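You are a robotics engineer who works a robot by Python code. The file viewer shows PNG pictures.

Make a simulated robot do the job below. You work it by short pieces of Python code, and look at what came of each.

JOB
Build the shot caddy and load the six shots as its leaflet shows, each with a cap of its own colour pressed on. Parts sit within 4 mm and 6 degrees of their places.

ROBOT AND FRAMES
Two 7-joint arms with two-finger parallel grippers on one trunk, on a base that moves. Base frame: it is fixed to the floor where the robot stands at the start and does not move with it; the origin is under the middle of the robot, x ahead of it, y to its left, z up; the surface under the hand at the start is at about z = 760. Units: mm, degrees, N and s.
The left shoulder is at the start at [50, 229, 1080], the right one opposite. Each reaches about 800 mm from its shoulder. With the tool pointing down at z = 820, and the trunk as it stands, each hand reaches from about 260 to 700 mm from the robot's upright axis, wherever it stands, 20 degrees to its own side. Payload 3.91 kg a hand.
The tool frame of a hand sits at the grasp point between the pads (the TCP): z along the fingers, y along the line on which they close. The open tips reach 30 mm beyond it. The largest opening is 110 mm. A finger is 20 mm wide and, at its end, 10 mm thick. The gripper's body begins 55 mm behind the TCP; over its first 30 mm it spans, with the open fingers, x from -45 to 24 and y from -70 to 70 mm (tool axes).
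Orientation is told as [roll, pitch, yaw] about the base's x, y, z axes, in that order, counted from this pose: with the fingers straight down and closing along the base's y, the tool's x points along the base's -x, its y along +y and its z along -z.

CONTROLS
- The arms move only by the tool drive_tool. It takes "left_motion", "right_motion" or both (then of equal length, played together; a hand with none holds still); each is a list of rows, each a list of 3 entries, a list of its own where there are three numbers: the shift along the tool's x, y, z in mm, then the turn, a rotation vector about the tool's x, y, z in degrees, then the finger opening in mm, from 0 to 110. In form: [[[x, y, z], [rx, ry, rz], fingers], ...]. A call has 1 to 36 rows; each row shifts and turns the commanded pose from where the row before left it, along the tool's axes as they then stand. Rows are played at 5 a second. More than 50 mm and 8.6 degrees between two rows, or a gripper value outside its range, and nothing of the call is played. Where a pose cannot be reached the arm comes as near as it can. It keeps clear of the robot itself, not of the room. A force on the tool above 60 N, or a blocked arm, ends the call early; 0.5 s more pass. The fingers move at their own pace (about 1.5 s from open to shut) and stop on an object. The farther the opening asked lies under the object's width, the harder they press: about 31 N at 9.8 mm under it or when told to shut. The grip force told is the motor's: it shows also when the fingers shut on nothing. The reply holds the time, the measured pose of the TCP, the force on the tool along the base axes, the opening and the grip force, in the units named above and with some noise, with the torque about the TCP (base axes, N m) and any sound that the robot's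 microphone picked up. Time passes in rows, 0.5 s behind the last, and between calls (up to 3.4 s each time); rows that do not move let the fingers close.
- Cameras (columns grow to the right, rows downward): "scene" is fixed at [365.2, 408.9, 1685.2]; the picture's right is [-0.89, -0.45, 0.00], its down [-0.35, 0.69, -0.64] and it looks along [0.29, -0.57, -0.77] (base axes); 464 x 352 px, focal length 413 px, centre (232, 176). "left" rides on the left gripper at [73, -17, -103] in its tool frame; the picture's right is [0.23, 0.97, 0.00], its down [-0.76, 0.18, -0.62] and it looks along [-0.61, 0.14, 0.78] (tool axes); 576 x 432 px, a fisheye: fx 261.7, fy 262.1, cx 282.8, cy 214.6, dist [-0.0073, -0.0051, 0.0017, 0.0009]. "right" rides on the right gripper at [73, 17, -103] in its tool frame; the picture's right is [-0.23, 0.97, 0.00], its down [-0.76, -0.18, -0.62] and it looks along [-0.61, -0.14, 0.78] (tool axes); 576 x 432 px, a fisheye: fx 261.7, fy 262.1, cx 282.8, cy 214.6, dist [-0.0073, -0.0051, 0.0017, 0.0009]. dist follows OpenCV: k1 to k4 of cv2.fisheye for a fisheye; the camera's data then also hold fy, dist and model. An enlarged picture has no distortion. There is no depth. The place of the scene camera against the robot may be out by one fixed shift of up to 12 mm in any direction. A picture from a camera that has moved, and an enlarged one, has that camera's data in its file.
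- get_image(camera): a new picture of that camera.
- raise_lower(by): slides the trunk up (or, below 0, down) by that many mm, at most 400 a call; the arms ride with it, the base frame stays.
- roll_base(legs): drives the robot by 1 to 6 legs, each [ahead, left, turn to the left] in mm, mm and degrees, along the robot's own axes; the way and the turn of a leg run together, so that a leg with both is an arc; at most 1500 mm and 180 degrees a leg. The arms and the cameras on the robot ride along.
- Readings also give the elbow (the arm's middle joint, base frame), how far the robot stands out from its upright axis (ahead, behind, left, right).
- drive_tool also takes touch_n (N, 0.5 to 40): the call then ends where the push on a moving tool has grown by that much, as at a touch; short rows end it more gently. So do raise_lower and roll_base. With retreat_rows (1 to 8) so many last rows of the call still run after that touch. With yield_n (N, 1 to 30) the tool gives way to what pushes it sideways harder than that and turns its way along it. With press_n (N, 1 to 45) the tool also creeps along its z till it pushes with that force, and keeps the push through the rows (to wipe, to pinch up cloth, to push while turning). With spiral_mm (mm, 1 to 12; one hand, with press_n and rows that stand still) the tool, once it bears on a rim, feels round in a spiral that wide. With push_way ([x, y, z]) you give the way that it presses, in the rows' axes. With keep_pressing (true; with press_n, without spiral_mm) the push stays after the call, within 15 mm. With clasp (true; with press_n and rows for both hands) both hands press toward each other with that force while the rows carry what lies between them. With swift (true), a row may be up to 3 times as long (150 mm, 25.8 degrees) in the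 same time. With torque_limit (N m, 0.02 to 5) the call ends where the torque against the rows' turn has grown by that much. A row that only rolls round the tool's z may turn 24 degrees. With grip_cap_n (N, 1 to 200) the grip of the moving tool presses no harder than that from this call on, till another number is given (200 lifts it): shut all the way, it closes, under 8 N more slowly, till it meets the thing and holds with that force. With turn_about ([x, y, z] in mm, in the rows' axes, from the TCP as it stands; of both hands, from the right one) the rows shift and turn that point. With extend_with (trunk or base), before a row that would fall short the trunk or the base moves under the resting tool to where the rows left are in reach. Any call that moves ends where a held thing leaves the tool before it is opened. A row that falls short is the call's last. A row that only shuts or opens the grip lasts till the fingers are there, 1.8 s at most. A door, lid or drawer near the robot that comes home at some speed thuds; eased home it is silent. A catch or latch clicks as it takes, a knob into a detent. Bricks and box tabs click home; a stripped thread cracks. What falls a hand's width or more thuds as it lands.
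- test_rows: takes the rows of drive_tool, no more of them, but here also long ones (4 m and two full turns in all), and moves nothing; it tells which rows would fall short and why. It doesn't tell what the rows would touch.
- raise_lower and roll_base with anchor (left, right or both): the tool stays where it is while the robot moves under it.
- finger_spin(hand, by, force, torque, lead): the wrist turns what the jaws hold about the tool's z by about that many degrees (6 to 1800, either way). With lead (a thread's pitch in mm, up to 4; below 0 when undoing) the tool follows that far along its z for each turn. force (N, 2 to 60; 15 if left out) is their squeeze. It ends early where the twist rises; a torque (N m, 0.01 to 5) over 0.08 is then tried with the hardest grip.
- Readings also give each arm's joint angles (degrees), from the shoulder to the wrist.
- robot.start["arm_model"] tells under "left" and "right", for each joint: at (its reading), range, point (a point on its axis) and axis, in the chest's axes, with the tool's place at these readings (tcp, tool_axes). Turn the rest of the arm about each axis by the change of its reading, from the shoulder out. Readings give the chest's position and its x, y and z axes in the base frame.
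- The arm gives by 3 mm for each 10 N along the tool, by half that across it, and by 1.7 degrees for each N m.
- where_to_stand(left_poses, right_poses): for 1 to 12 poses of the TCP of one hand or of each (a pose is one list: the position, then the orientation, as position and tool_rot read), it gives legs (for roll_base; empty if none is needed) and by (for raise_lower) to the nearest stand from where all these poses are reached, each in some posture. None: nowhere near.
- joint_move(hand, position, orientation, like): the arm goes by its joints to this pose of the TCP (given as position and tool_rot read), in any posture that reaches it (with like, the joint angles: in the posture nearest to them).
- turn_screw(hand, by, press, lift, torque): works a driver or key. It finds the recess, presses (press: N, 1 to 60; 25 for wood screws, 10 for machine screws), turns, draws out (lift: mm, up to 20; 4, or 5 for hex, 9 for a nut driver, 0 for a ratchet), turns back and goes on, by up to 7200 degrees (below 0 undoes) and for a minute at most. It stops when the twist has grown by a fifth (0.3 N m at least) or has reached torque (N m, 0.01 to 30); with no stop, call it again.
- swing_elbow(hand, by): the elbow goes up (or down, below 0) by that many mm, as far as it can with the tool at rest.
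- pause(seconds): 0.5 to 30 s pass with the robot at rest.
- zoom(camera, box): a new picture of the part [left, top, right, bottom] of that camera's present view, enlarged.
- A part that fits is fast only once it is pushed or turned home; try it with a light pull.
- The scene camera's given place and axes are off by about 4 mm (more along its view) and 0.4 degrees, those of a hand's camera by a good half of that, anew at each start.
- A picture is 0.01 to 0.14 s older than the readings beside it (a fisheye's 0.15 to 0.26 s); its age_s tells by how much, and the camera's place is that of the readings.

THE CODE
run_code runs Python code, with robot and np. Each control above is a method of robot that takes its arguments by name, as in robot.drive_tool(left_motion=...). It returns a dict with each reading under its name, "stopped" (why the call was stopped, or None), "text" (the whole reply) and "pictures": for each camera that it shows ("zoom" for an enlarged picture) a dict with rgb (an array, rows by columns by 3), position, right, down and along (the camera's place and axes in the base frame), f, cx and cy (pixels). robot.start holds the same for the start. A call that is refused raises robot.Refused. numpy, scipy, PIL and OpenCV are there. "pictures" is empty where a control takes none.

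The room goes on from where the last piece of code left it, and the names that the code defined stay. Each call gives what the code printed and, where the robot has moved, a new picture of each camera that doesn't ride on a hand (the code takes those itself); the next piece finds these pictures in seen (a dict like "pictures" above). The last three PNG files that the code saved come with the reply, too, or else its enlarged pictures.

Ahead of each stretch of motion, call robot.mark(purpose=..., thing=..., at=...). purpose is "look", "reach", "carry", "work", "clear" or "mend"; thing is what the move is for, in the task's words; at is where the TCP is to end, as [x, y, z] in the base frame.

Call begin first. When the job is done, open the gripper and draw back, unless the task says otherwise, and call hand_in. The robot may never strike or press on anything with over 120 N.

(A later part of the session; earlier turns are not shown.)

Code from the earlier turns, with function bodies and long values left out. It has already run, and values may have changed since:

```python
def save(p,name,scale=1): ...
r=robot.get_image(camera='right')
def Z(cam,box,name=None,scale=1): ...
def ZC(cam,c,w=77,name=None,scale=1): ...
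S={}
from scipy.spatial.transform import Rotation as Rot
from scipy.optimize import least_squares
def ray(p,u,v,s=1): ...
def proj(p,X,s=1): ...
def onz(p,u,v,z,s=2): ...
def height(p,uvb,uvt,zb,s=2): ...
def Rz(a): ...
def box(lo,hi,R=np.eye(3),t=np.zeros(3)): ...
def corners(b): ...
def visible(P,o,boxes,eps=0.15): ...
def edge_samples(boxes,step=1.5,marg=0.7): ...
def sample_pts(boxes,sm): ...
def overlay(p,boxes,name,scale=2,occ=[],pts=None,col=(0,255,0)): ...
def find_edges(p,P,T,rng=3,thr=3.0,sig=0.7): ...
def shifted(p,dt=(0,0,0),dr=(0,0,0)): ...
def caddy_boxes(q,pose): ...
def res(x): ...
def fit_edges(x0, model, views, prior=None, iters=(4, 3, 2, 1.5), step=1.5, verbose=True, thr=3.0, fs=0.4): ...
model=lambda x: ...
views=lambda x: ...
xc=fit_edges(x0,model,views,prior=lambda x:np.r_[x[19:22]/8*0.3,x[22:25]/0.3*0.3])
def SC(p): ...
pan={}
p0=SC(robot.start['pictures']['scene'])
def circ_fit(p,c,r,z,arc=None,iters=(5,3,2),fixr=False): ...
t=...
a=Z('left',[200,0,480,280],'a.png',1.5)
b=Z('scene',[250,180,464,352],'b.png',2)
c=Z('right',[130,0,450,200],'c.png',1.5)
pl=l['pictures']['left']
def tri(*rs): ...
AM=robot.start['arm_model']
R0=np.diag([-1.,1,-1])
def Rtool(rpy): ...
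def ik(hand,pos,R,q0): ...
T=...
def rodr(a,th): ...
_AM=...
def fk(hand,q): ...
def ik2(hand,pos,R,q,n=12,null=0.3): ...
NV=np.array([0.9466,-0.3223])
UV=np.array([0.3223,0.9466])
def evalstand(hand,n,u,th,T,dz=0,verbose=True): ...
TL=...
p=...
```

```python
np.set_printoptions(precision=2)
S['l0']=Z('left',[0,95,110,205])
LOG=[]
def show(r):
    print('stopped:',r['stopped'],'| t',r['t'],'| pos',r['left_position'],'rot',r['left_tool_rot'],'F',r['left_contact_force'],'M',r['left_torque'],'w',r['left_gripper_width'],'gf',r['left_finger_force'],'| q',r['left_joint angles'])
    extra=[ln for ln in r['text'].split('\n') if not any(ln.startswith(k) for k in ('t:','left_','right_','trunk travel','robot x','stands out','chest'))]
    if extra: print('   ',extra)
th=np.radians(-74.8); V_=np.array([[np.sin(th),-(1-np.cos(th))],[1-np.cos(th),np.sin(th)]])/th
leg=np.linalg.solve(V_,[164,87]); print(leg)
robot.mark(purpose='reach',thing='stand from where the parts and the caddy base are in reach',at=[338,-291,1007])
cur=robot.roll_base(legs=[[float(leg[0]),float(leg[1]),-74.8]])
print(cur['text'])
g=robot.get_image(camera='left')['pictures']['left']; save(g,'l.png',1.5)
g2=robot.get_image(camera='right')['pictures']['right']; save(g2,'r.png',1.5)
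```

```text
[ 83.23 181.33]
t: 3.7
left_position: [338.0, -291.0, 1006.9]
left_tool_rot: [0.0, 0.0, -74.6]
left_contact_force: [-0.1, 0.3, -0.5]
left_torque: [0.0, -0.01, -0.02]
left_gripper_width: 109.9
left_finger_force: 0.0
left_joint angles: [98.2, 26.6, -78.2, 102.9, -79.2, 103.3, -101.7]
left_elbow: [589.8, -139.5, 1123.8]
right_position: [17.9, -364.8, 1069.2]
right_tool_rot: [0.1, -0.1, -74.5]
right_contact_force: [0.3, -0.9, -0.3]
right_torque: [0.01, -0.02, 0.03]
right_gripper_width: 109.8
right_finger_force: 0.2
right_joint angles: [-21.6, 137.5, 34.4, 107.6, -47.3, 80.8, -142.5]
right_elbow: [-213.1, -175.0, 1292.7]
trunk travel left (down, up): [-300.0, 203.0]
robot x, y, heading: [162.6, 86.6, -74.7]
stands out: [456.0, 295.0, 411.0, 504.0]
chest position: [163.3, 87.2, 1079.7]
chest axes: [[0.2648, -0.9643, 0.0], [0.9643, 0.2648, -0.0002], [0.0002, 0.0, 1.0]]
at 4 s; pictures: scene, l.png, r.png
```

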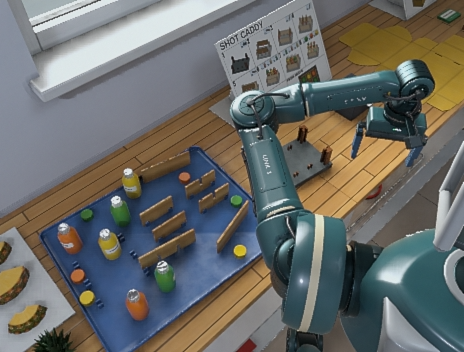

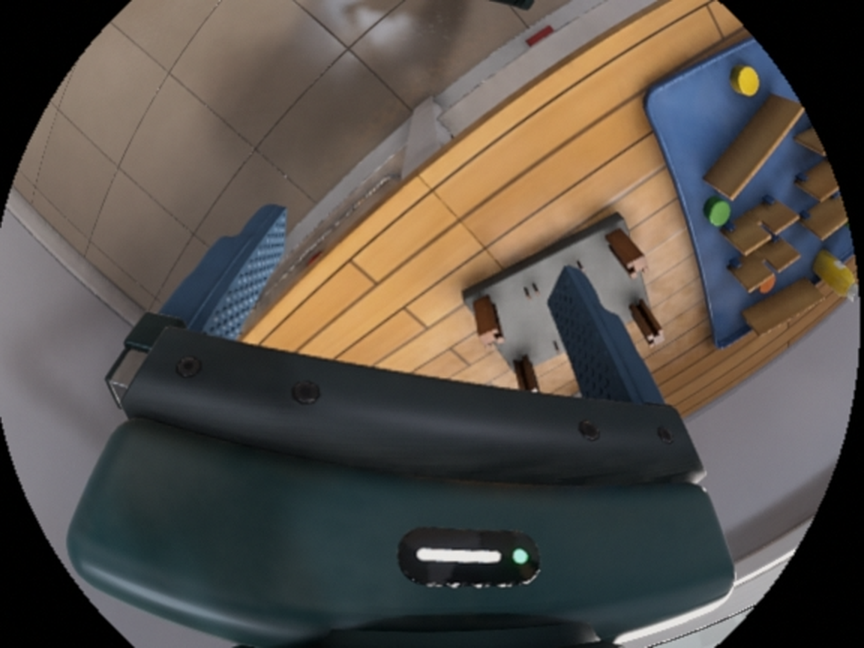

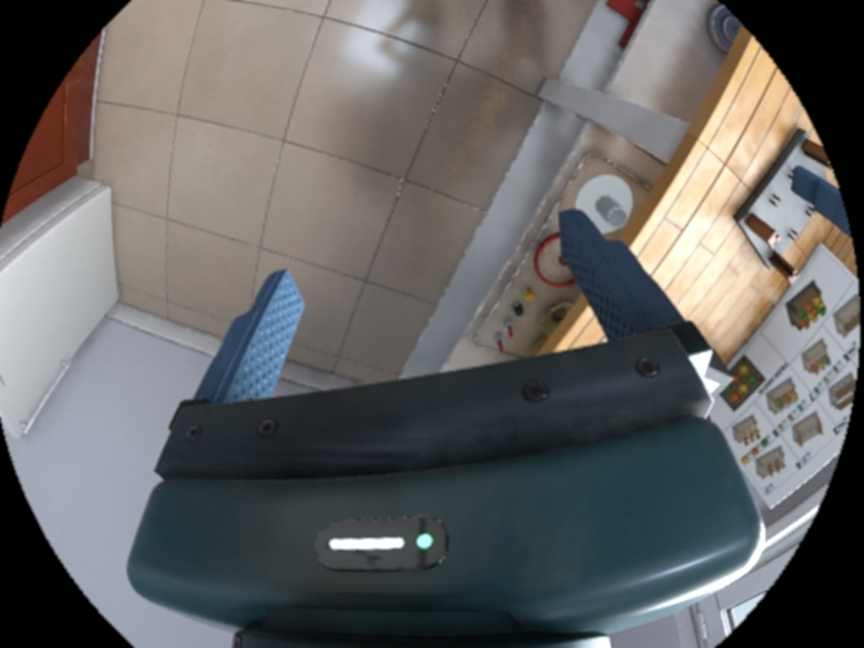

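```python
def mount(p,r,hand='left'):
    R=Rtool(r[hand+'_tool_rot']); t=np.array(r[hand+'_position'])
    return (np.array(p['position'])-t)@R,np.array([p['right'],p['down'],p['along']])@R
np.set_printoptions(precision=4)
print(mount(pl,robot.start)); print(mount(g,cur)); print(mount(r['pictures']['right'],robot.start,'right')); print(mount(g2,cur,'right'))
np.set_printoptions(precision=2)
S['l1']=Z('left',[305,130,450,275],'a.png',1.6)
S['l1t']=Z('left',[455,40,576,225],'b.png',1.6)
S['r1']=Z('right',[480,80,576,190],'c.png',1.6)
S['s1']=ZC('scene',(385,140),100)
```

```text
(array([  72.1   ,  -17.8186, -103.9313]), array([[ 0.2277,  0.9737,  0.0004],
       [-0.7608,  0.1782, -0.624 ],
       [-0.6077,  0.1417,  0.7814]]))
(array([  71.7344,  -17.1669, -105.4   ]), array([[ 0.2267,  0.974 ,  0.    ],
       [-0.7618,  0.1774, -0.6232],
       [-0.6069,  0.1412,  0.7821]]))
(array([  71.9226,   18.5224, -101.7582]), array([[-0.2276,  0.9738, -0.0008],
       [-0.7624, -0.1787, -0.6219],
       [-0.6056, -0.1409,  0.7831]]))
(array([  73.5316,   18.0274, -102.9972]), array([[-0.2281,  0.9736,  0.0011],
       [-0.763 , -0.1781, -0.6214],
       [-0.6048, -0.1426,  0.7835]]))
at 4 s; pictures: a.png, b.png, c.png
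```

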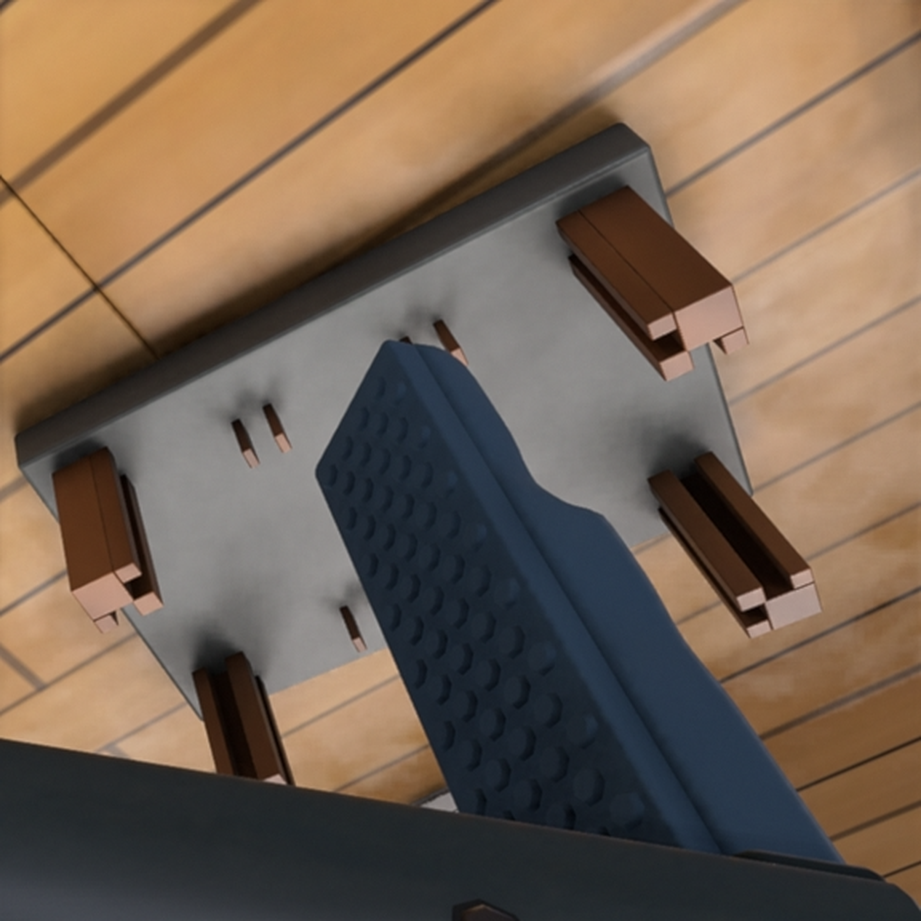

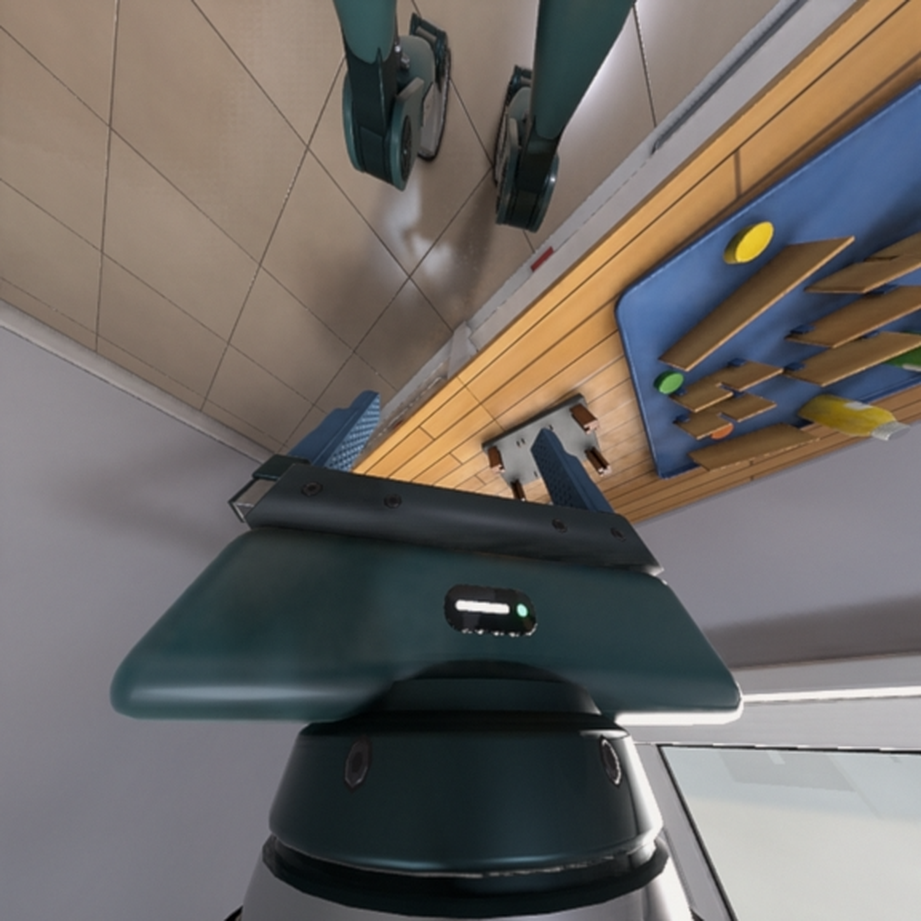

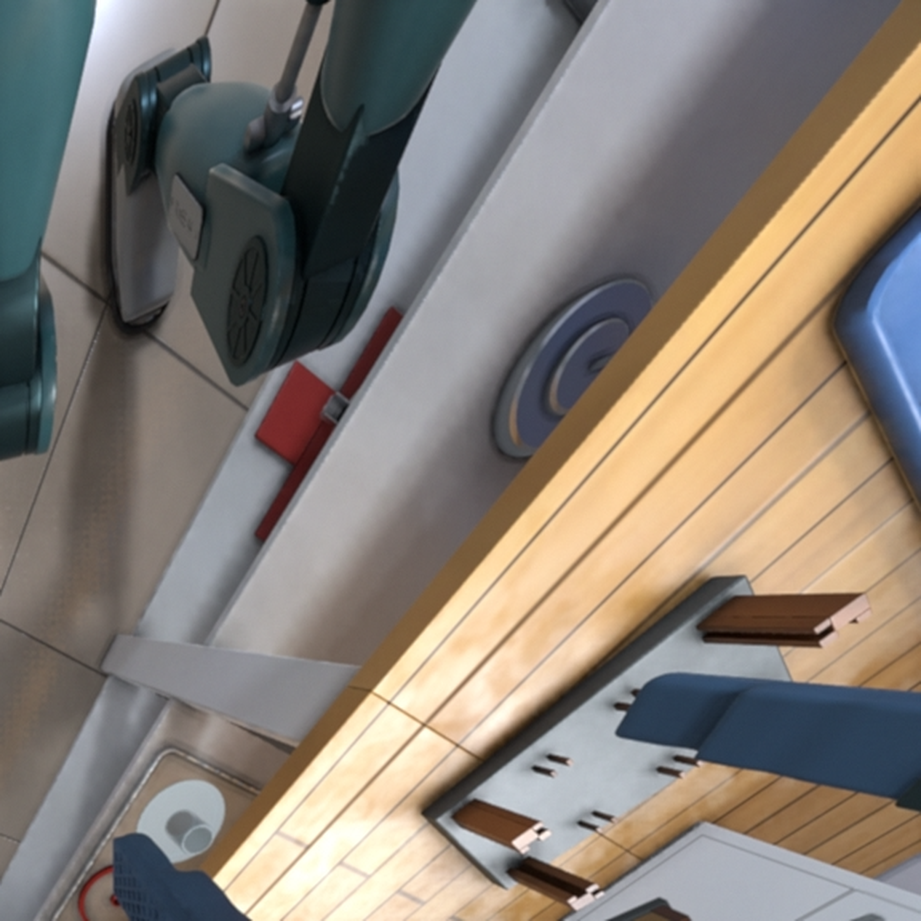

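```python
def camT(p):
    M=np.eye(4); R=np.array([p['right'],p['down'],p['along']]).T; M[:3,:3]=Rot.from_matrix(R).as_matrix(); M[:3,3]=p['position']; return M
np.set_printoptions(precision=4)
print(np.linalg.inv(camT(pl))@camT(r['pictures']['right'])); print(np.linalg.inv(camT(g))@camT(g2))
print(camT(g)@np.linalg.inv(camT(pl))); print(camT(g2)@np.linalg.inv(camT(r['pictures']['right'])))
np.set_printoptions(precision=2)
B,_=model(xc)
overlay(S['l1'],B,'a.png'); overlay(S['l0'],B,'b.png'); overlay(S['r1'],B,'c.png')
```

```text
[[   0.8964   -0.3455   -0.2778 -281.8773]
 [   0.3453    0.9371   -0.0514  -24.3134]
 [   0.2781   -0.0498    0.9593  -96.5703]
 [   0.        0.        0.        1.    ]]
[[   0.8973   -0.346    -0.274  -282.0883]
 [   0.3458    0.9369   -0.0506  -26.8353]
 [   0.2742   -0.0493    0.9604  -97.8256]
 [   0.        0.        0.        1.    ]]
[[  0.2646   0.9644   0.0019 161.9386]
 [ -0.9644   0.2646  -0.0007  87.5107]
 [ -0.0012  -0.0016   1.       1.5766]
 [  0.       0.       0.       1.    ]]
[[  0.2667   0.9638  -0.0014 163.4733]
 [ -0.9638   0.2667  -0.0015  91.0767]
 [ -0.001    0.0018   1.       1.7707]
 [  0.       0.       0.       1.    ]]
at 4 s; pictures: a.png, b.png, c.png
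```

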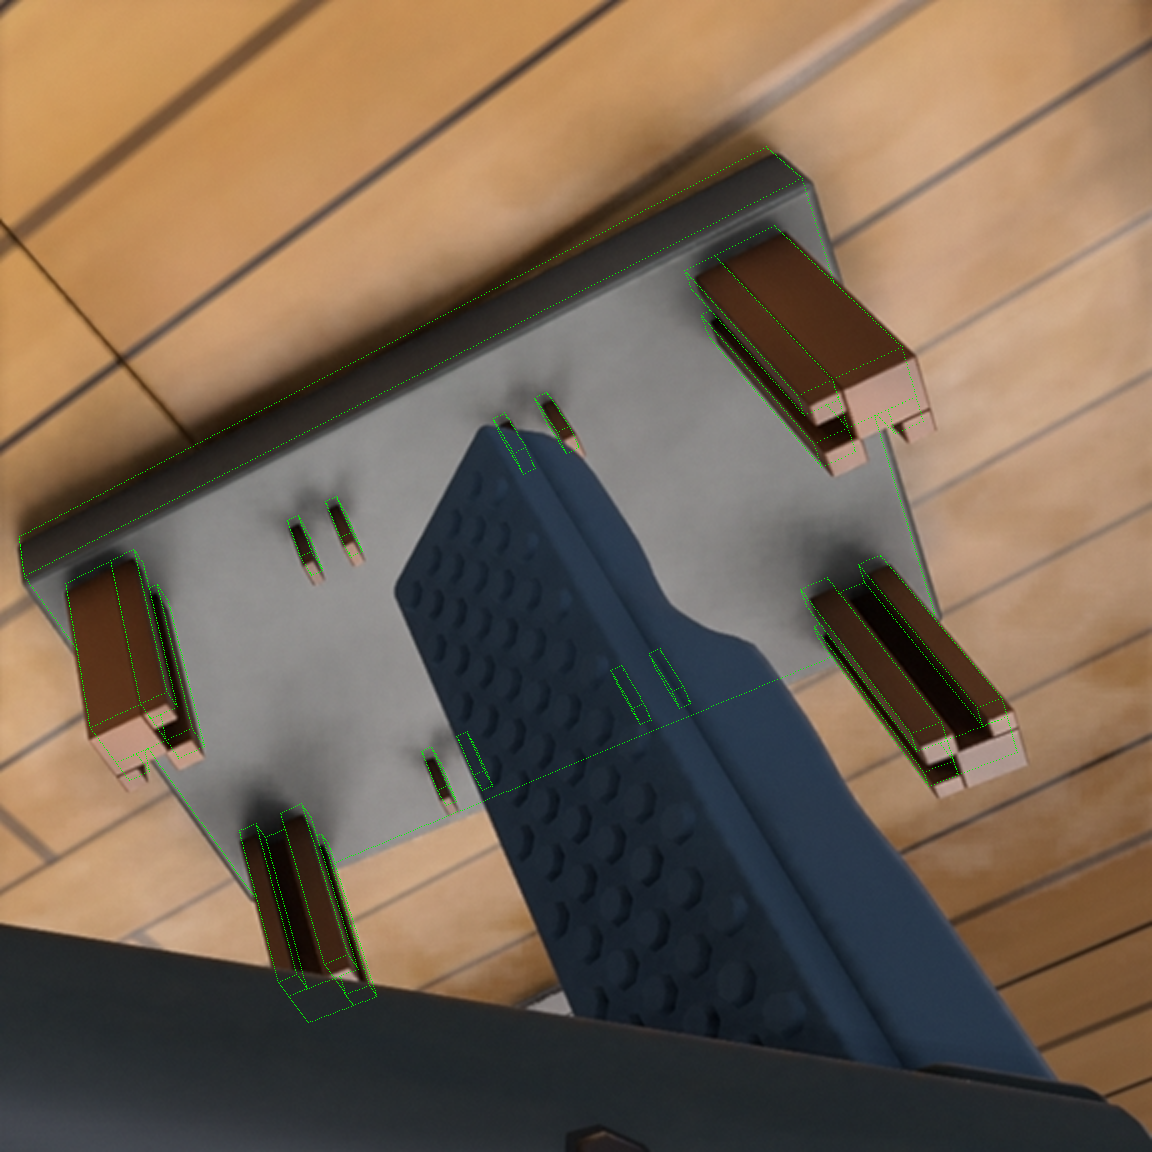

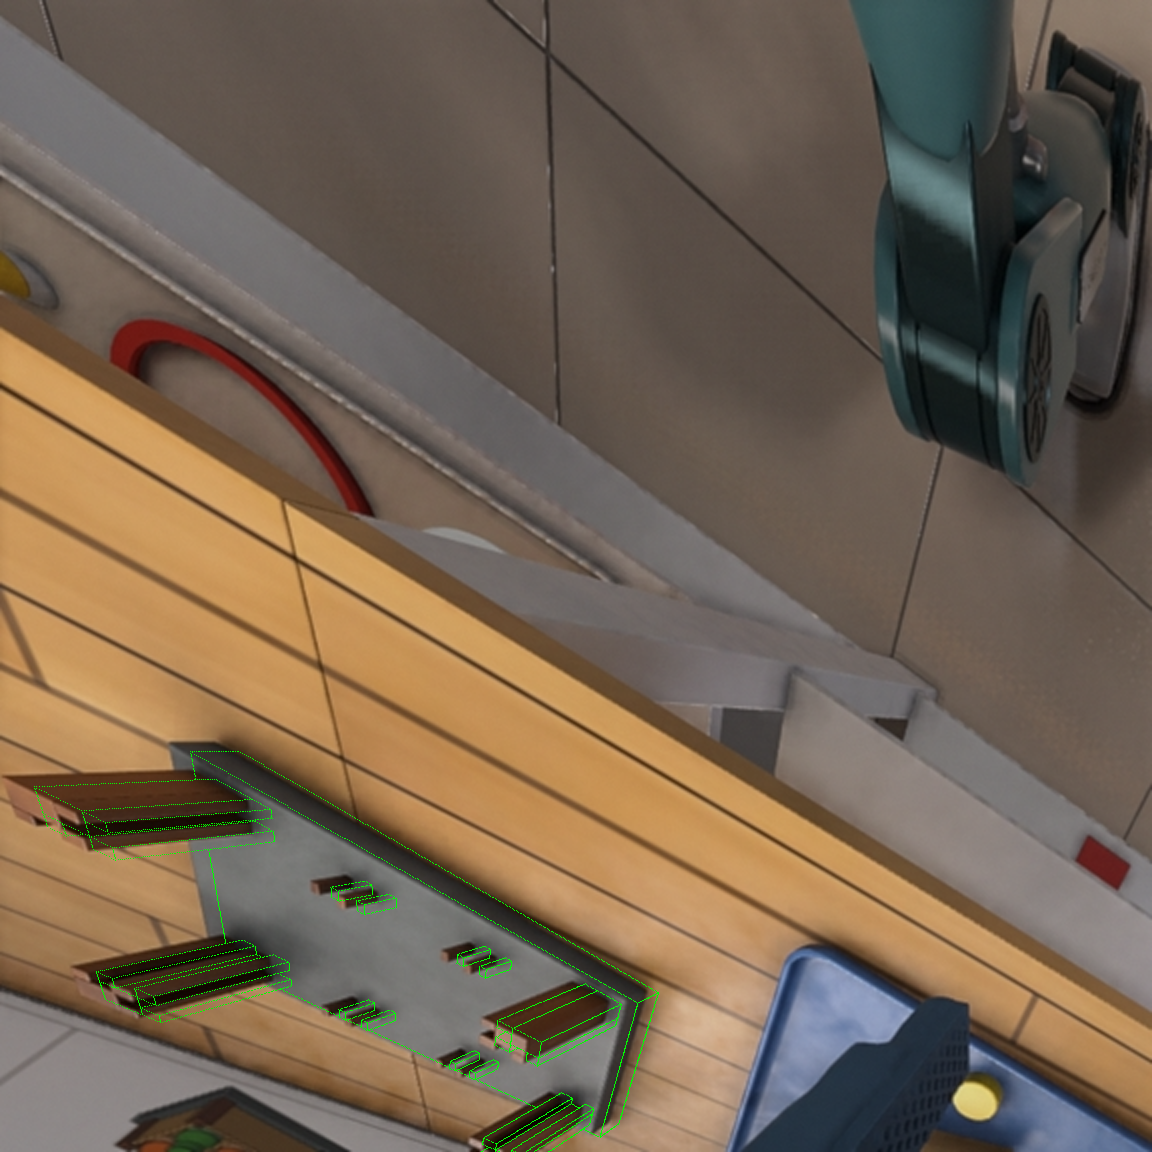

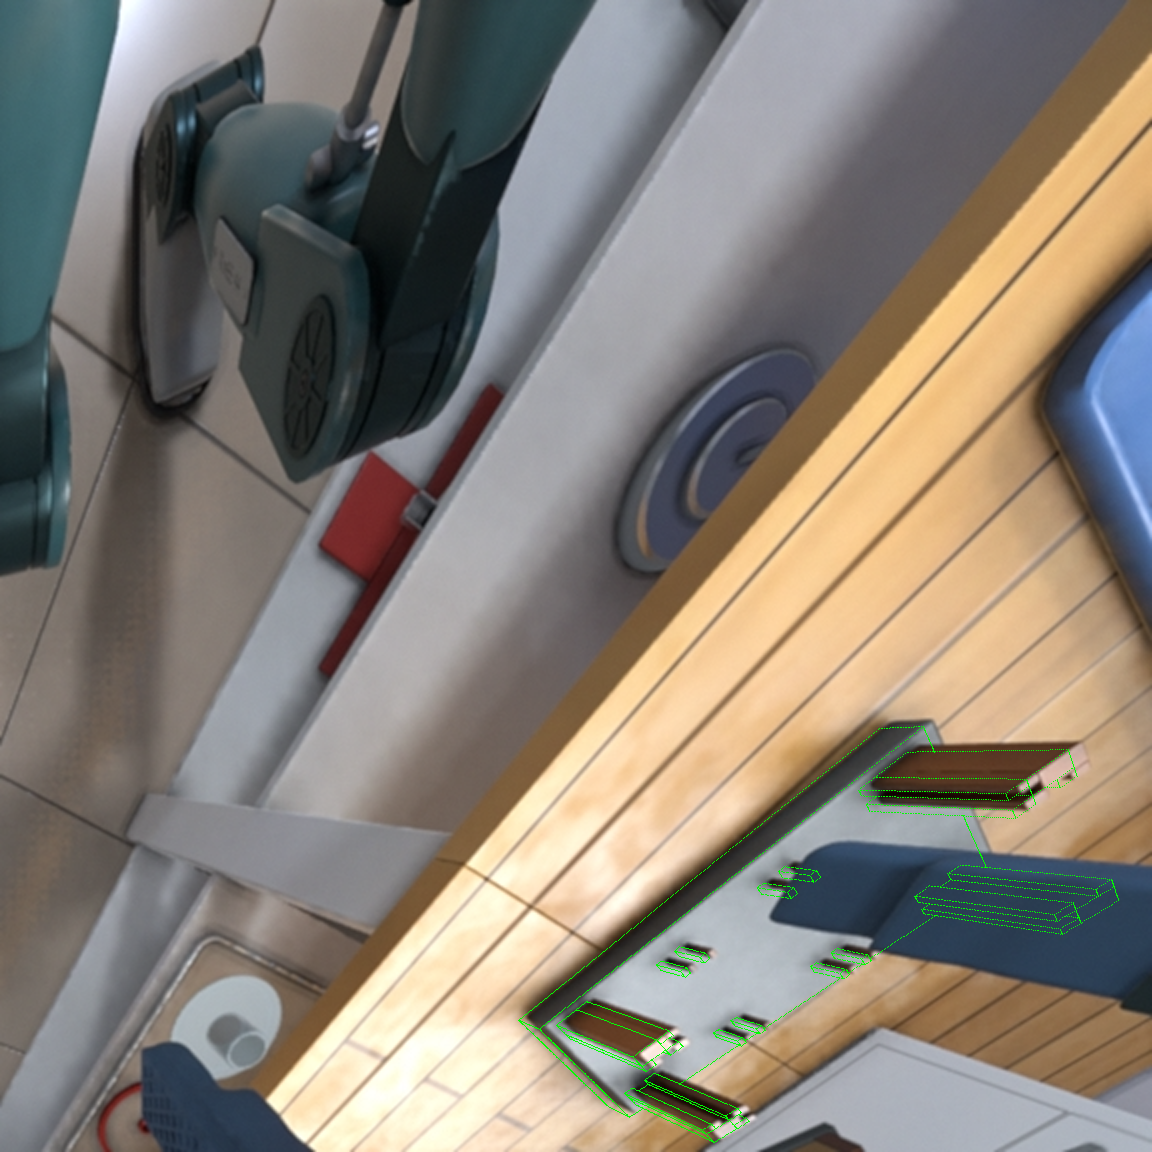

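```python
MR={'left':np.array([[0.2272,0.9738,0],[-0.7613,0.1778,-0.6236],[-0.6073,0.1415,0.7818]]),'right':np.array([[-0.2278,0.9737,0],[-0.7627,-0.1784,-0.6217],[-0.6052,-0.1417,0.7833]])}
MR={h:Rot.from_matrix(MR[h].T).as_matrix() for h in MR}
MT={'left':np.array([72.6,-17.2,-103.6]),'right':np.array([72.8,17.5,-102.8])}
def tcpT(r,hand='left'): return np.array(r[hand+'_position'],float),Rtool(r[hand+'_tool_rot'])
def camview(p,t,R,hand,m=np.zeros(6),nz=np.zeros(6)):
    q=dict(p); R=Rot.from_rotvec(np.radians(nz[3:])).as_matrix()@R; t=t+nz[:3]
    Rc=R@Rot.from_rotvec(np.radians(m[3:])).as_matrix()@MR[hand]
    q['position']=t+R@(MT[hand]+m[:3]); q['right'],q['down'],q['along']=Rc.T
    return q
def hand_occ(t,R,w,inf=2.5):
    o=[box([-47,-85,-90],[27,85,-53],R,t)]
    for s in (-1,1):
        o.append(box([-10-inf,s*(w/2-inf),0],[10+inf,s*(w/2+11+inf),30+inf],R,t))
        o.append(box([-12-inf,s*(w/2-inf),-55],[12+inf,s*(w/2+19+inf),6],R,t))
    return o
def prep(p): find_edges(p,np.array([p['position']+100*np.array(p['along'])]),np.array([p['right']])); return p
for k in ('l0','l1','r1'): prep(S[k])
VW=[('l0','left',robot.start),('l1','left',cur),('rb','right',robot.start),('r1','right',cur)]
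def occmask(p,occ):
    def mk(e):
        o=np.array(p['position']); R=np.array([p['right'],p['down'],p['along']])
        d=np.c_[(e[:,0]-p['cx'])/p['f'],(e[:,1]-p['cy'])/p['f'],np.ones(len(e))]@R
        return visible(o+d*1000,o,occ,0)
    return mk
def views_all(x):
    V=[(shifted(S['b1'],x[19:22],x[22:25]),1,None),(shifted(S['b2'],x[19:22],x[22:25]),1,None)]
    for i,(k,h,rd) in enumerate(VW):
        t,R=tcpT(rd,h); q=camview(S[k],t,R,h,x[25:31] if h=='left' else x[31:37],x[37+6*i:43+6*i])
        V.append((q,1,occmask(q,hand_occ(t,R,110)+hand_occ(*tcpT(rd,'left'),110))))
    return V
K=2.0
def prior_all(x): return K*np.r_[x[19:22]/8,x[22:25]/0.3,x[25:28]/1.5,x[28:31]/0.18,x[31:34]/1.5,x[34:37]/0.18,np.concatenate([np.r_[x[37+6*i:40+6*i]/0.5,x[40+6*i:43+6*i]/0.07] for i in range(len(VW))])]
x0=np.r_[xc,np.zeros(12+6*len(VW))]
# shrink toward the first view's camera: same picture there, higher plate
s_=0.985; cam=np.array(S['rb']['position']); x0[:3]=cam+(xc[:3]-cam)*s_; x0[4:19]*=s_; x0[19:22]=(np.array(S['b1']['position'])+xc[19:22]-cam)*s_+cam-S['b1']['position']
B,_=model(x0); V=views_all(x0); print(x0[:4],x0[19:22])
overlay(V[2][0],B,'a.png');overlay(V[3][0],B,'b.png');overlay(V[5][0],B,'c.png')
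```

```text
[ 555.86 -365.12  777.16 -118.45] [ -6.08  -1.44 -16.45]
at 4 s; pictures: a.png, b.png, c.png
```

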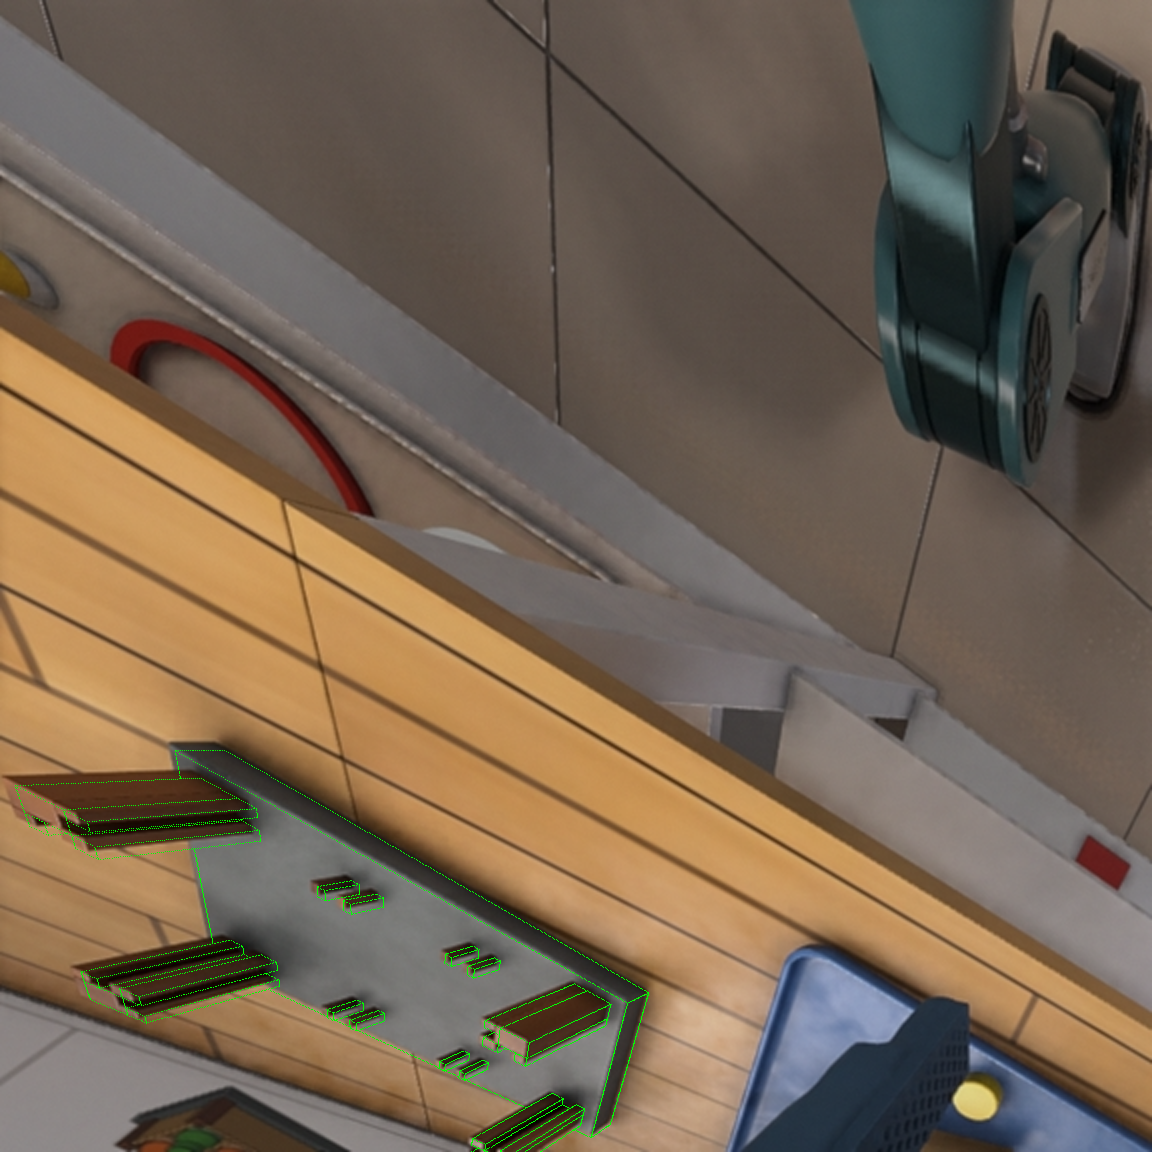

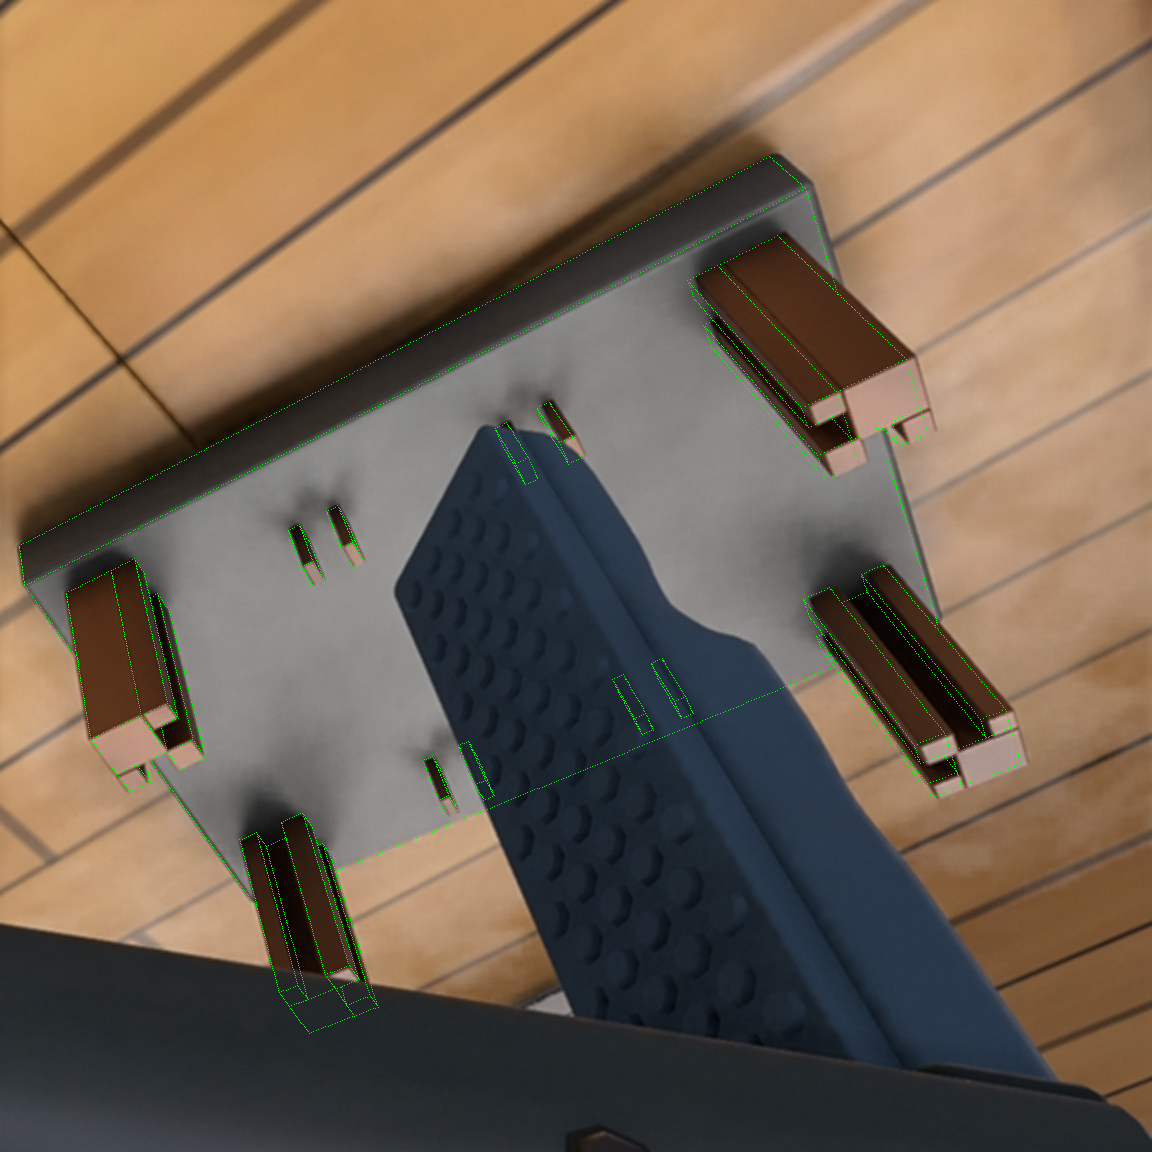

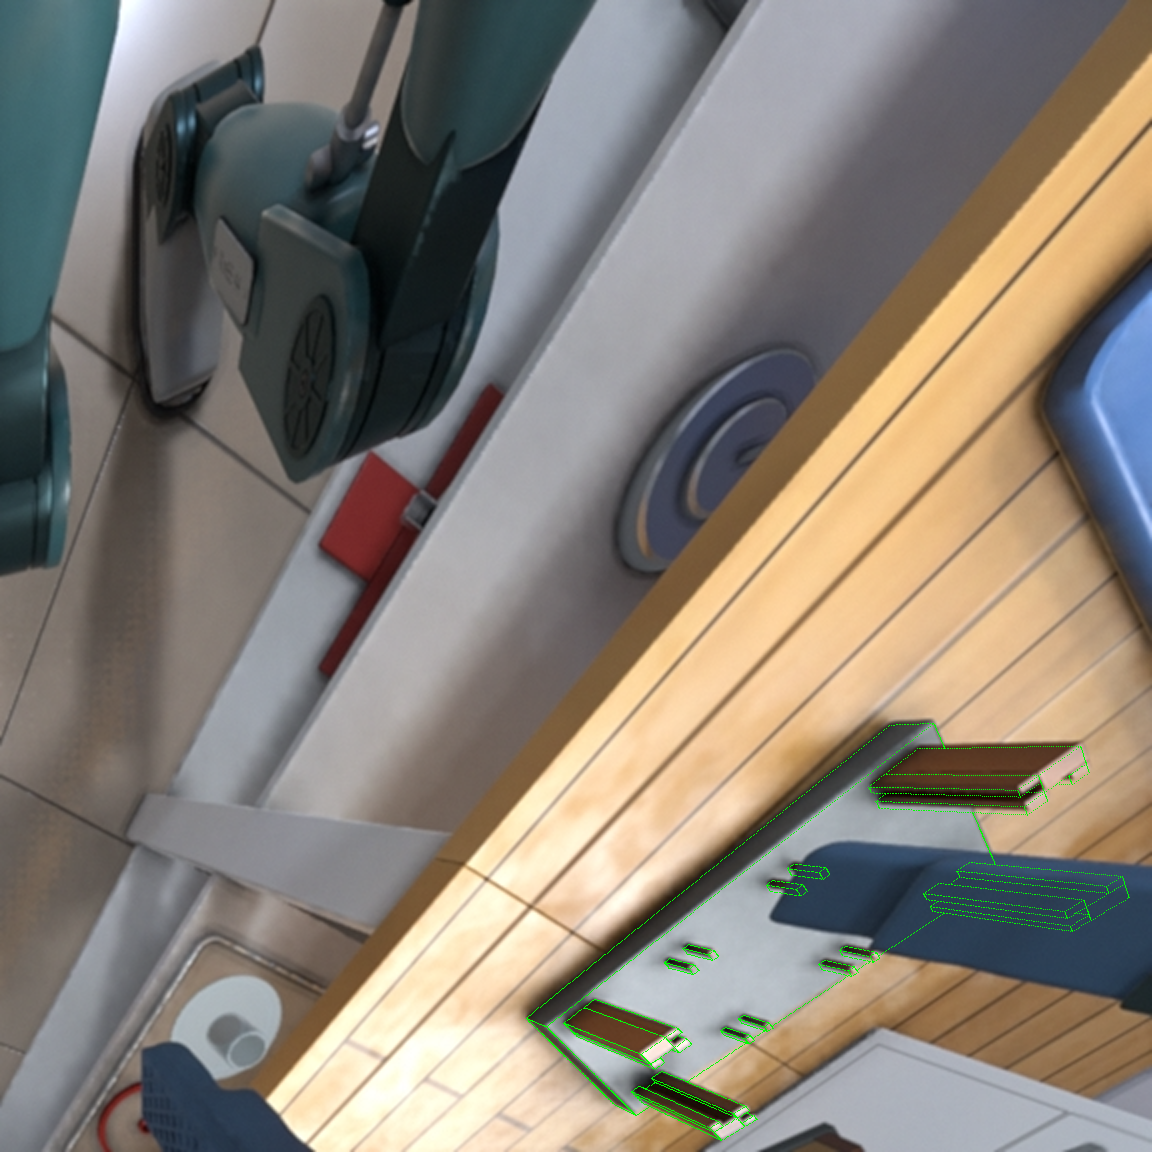

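```python
import time; t0=time.time()
xa=fit_edges(x0,model,views_all,prior=prior_all,iters=(4,3,2,1.5),step=2)
print(time.time()-t0)
print({k:float(v) for k,v in zip('x y z yaw a b c s f h W D th cx cg ct cy0 cy1 ch dx dy dz rx ry rz'.split(),xa.round(2))})
print('mountL',xa[25:31],'mountR',xa[31:37]); print(xa[37:].reshape(-1,6))
B,_=model(xa); V=views_all(xa)
overlay(V[3][0],B,'b.png')
```

```text
n [883, 907, 609, 812, 1098, 917] rms 0.326
17.412516832351685
{'x': 557.35, 'y': -365.69, 'z': 777.0, 'yaw': -118.52, 'a': 73.92, 'b': 48.0, 'c': 12.61, 's': 7.44, 'f': 6.46, 'h': 55.69, 'W': 94.14, 'D': 68.28, 'th': 17.51, 'cx': 25.9, 'cg': 7.18, 'ct': 2.8, 'cy0': 41.24, 'cy1': 47.8, 'ch': 15.57, 'dx': -4.12, 'dy': 3.81, 'dz': -10.07, 'rx': 0.14, 'ry': 0.16, 'rz': 0.07}
mountL [-0.47  1.65  0.75  0.06 -0.09  0.13] mountR [-0.34  1.41 -1.11 -0.01 -0.09  0.08]
[[-0.23 -0.08  0.22 -0.03  0.   -0.04]
 [ 0.33 -0.2  -0.3  -0.01 -0.02  0.02]
 [ 0.05  0.29  0.18  0.02 -0.02  0.03]
 [-0.13 -0.02 -0.06  0.01  0.03 -0.05]]
at 4 s; pictures: b.png
```

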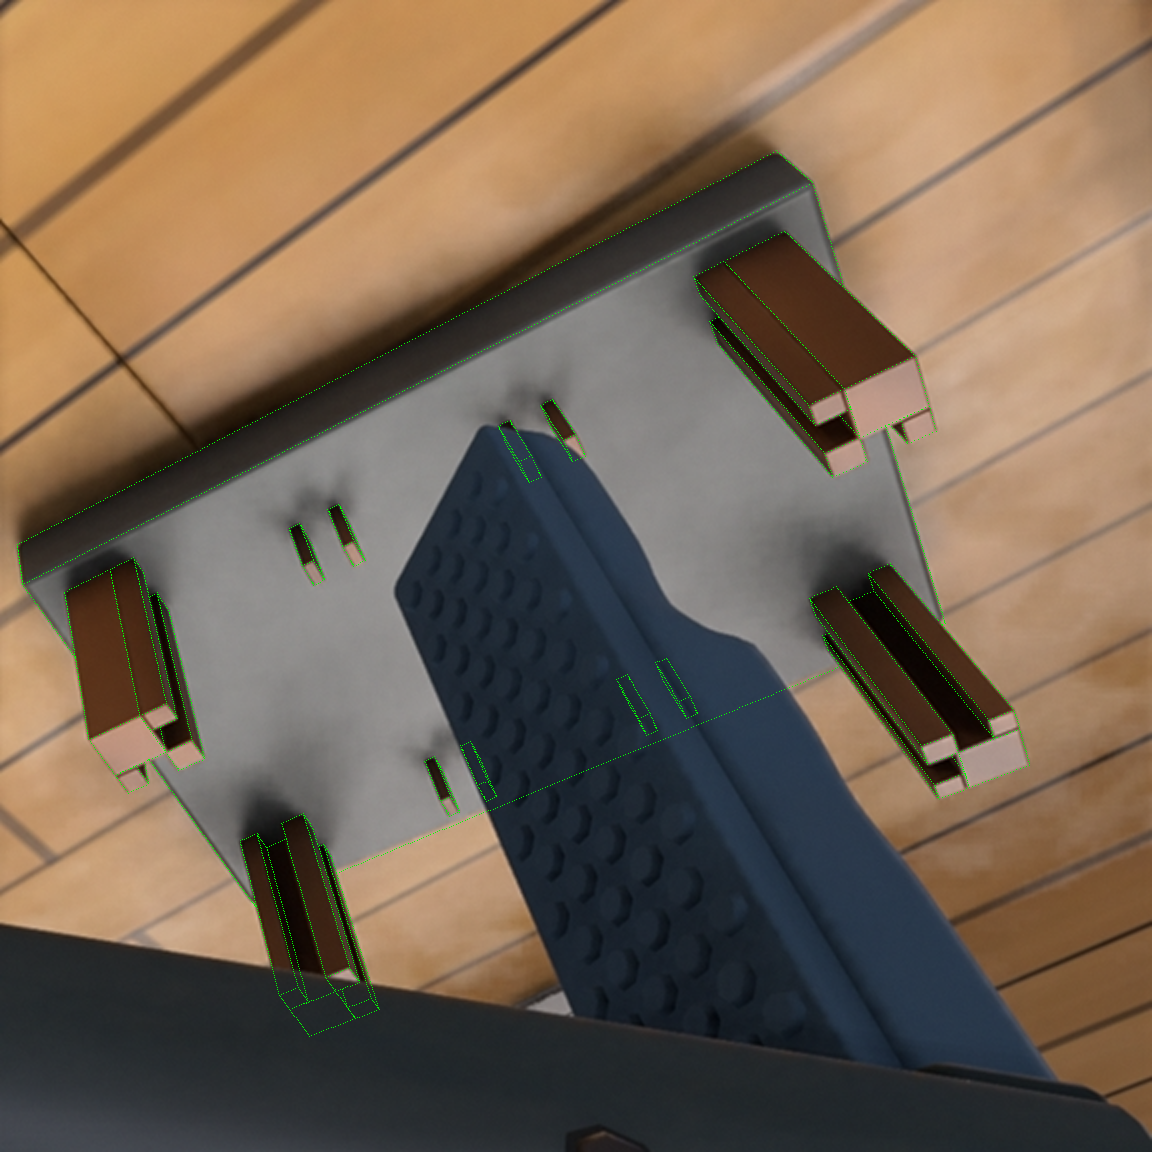

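```python
sc_dt=xa[19:22].copy(); sc_dr=xa[22:25].copy(); mL=xa[25:31].copy(); mR=xa[31:37].copy(); CQ=xa[4:19].copy(); CP=xa[:4].copy()
S['l1a']=prep(Z('left',[468,62,538,134])); S['l1b']=prep(Z('left',[478,130,552,225]))
for k in 'abcde': prep(S[k])
def panel_boxes(kind,x,zb,L,th,H):
    R=Rz(x[2]); t=[x[0],x[1],zb]; return pboxes(kind,R,t,L,th,H)
NW=9.5; ND=26
def pboxes(kind,R,t,L,th,H):
    if kind in 'LE': return [box([-L/2,-th/2,0],[L/2,th/2,H],R,t)]
    if kind=='C': return [box([-L/2,-th/2,0],[-NW/2,th/2,H],R,t),box([NW/2,-th/2,0],[L/2,th/2,H],R,t),box([-NW/2,-th/2,0],[NW/2,th/2,H-ND],R,t)]
    c=CQ[9]
    return [box([-L/2,-th/2,0],[-c-NW/2,th/2,H],R,t),box([c+NW/2,-th/2,0],[L/2,th/2,H],R,t),box([-c+NW/2,-th/2,0],[c-NW/2,th/2,H],R,t),box([-c-NW/2,-th/2,ND],[-c+NW/2,th/2,H],R,t),box([c-NW/2,-th/2,ND],[c+NW/2,th/2,H],R,t)]
ZT=763
for nm,k,b1,b2 in [('L1','a',(180,575),(735,338)),('L2','d',(303,662),(660,170)),('C1','b',(170,370),(505,165)),('C2','b',(330,542),(666,328)),('E1','c',(222,435),(579,212)),('E2','c',(372,625),(735,388)),('D','e',(182,492),(824,145))]:
    p=SC(S[k]); A=onz(p,*b1,ZT); Bq=onz(p,*b2,ZT); d=Bq-A; yaw=np.degrees(np.arctan2(d[1],d[0])); c=(A+Bq)/2
    n=np.array([-d[1],d[0],0])/np.linalg.norm(d)
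    if n@(p['position']-c)>0: n=-n
    c=c+n*2.5
    m=lambda x:(panel_boxes(nm[0],x,ZT,*x[3:6]),[])
    x=fit_edges([c[0],c[1],yaw,np.linalg.norm(d),5,53],m,lambda x:[(p,1,None)],verbose=False,prior=lambda x:[(x[4]-5)*2])
    pan[nm]=dict(x=x,k=k); print(nm,x)
def allpan(names=None): return sum([panel_boxes(n[0],pan[n]['x'],ZT,*pan[n]['x'][3:6]) for n in (names or pan)],[])
overlay(camview(S['l1a'],*tcpT(cur),'left',mL,xa[43:49]),allpan(),'a.png'); overlay(camview(S['l1b'],*tcpT(cur),'left',mL,xa[43:49]),allpan(),'b.png'); overlay(SC(S['b']),allpan(),'c.png')
```

```text
L1 [ 865.39 -178.81 -122.48  145.45    5.12   54.75]
L2 [608.84 -87.45 -94.85 144.34   4.87  53.86]
C1 [ 748.36 -167.95 -114.13   95.43    4.56   52.97]
C2 [ 693.65 -143.11 -114.15   94.88    4.64   53.2 ]
E1 [ 805.73  -40.48 -114.11   93.44    4.69   52.72]
E2 [ 750.86  -15.81 -114.08   93.3     4.71   53.02]
D [ 720.39   40.32 -120.05  147.73    4.65   53.16]
at 4 s; pictures: a.png, b.png, c.png
```

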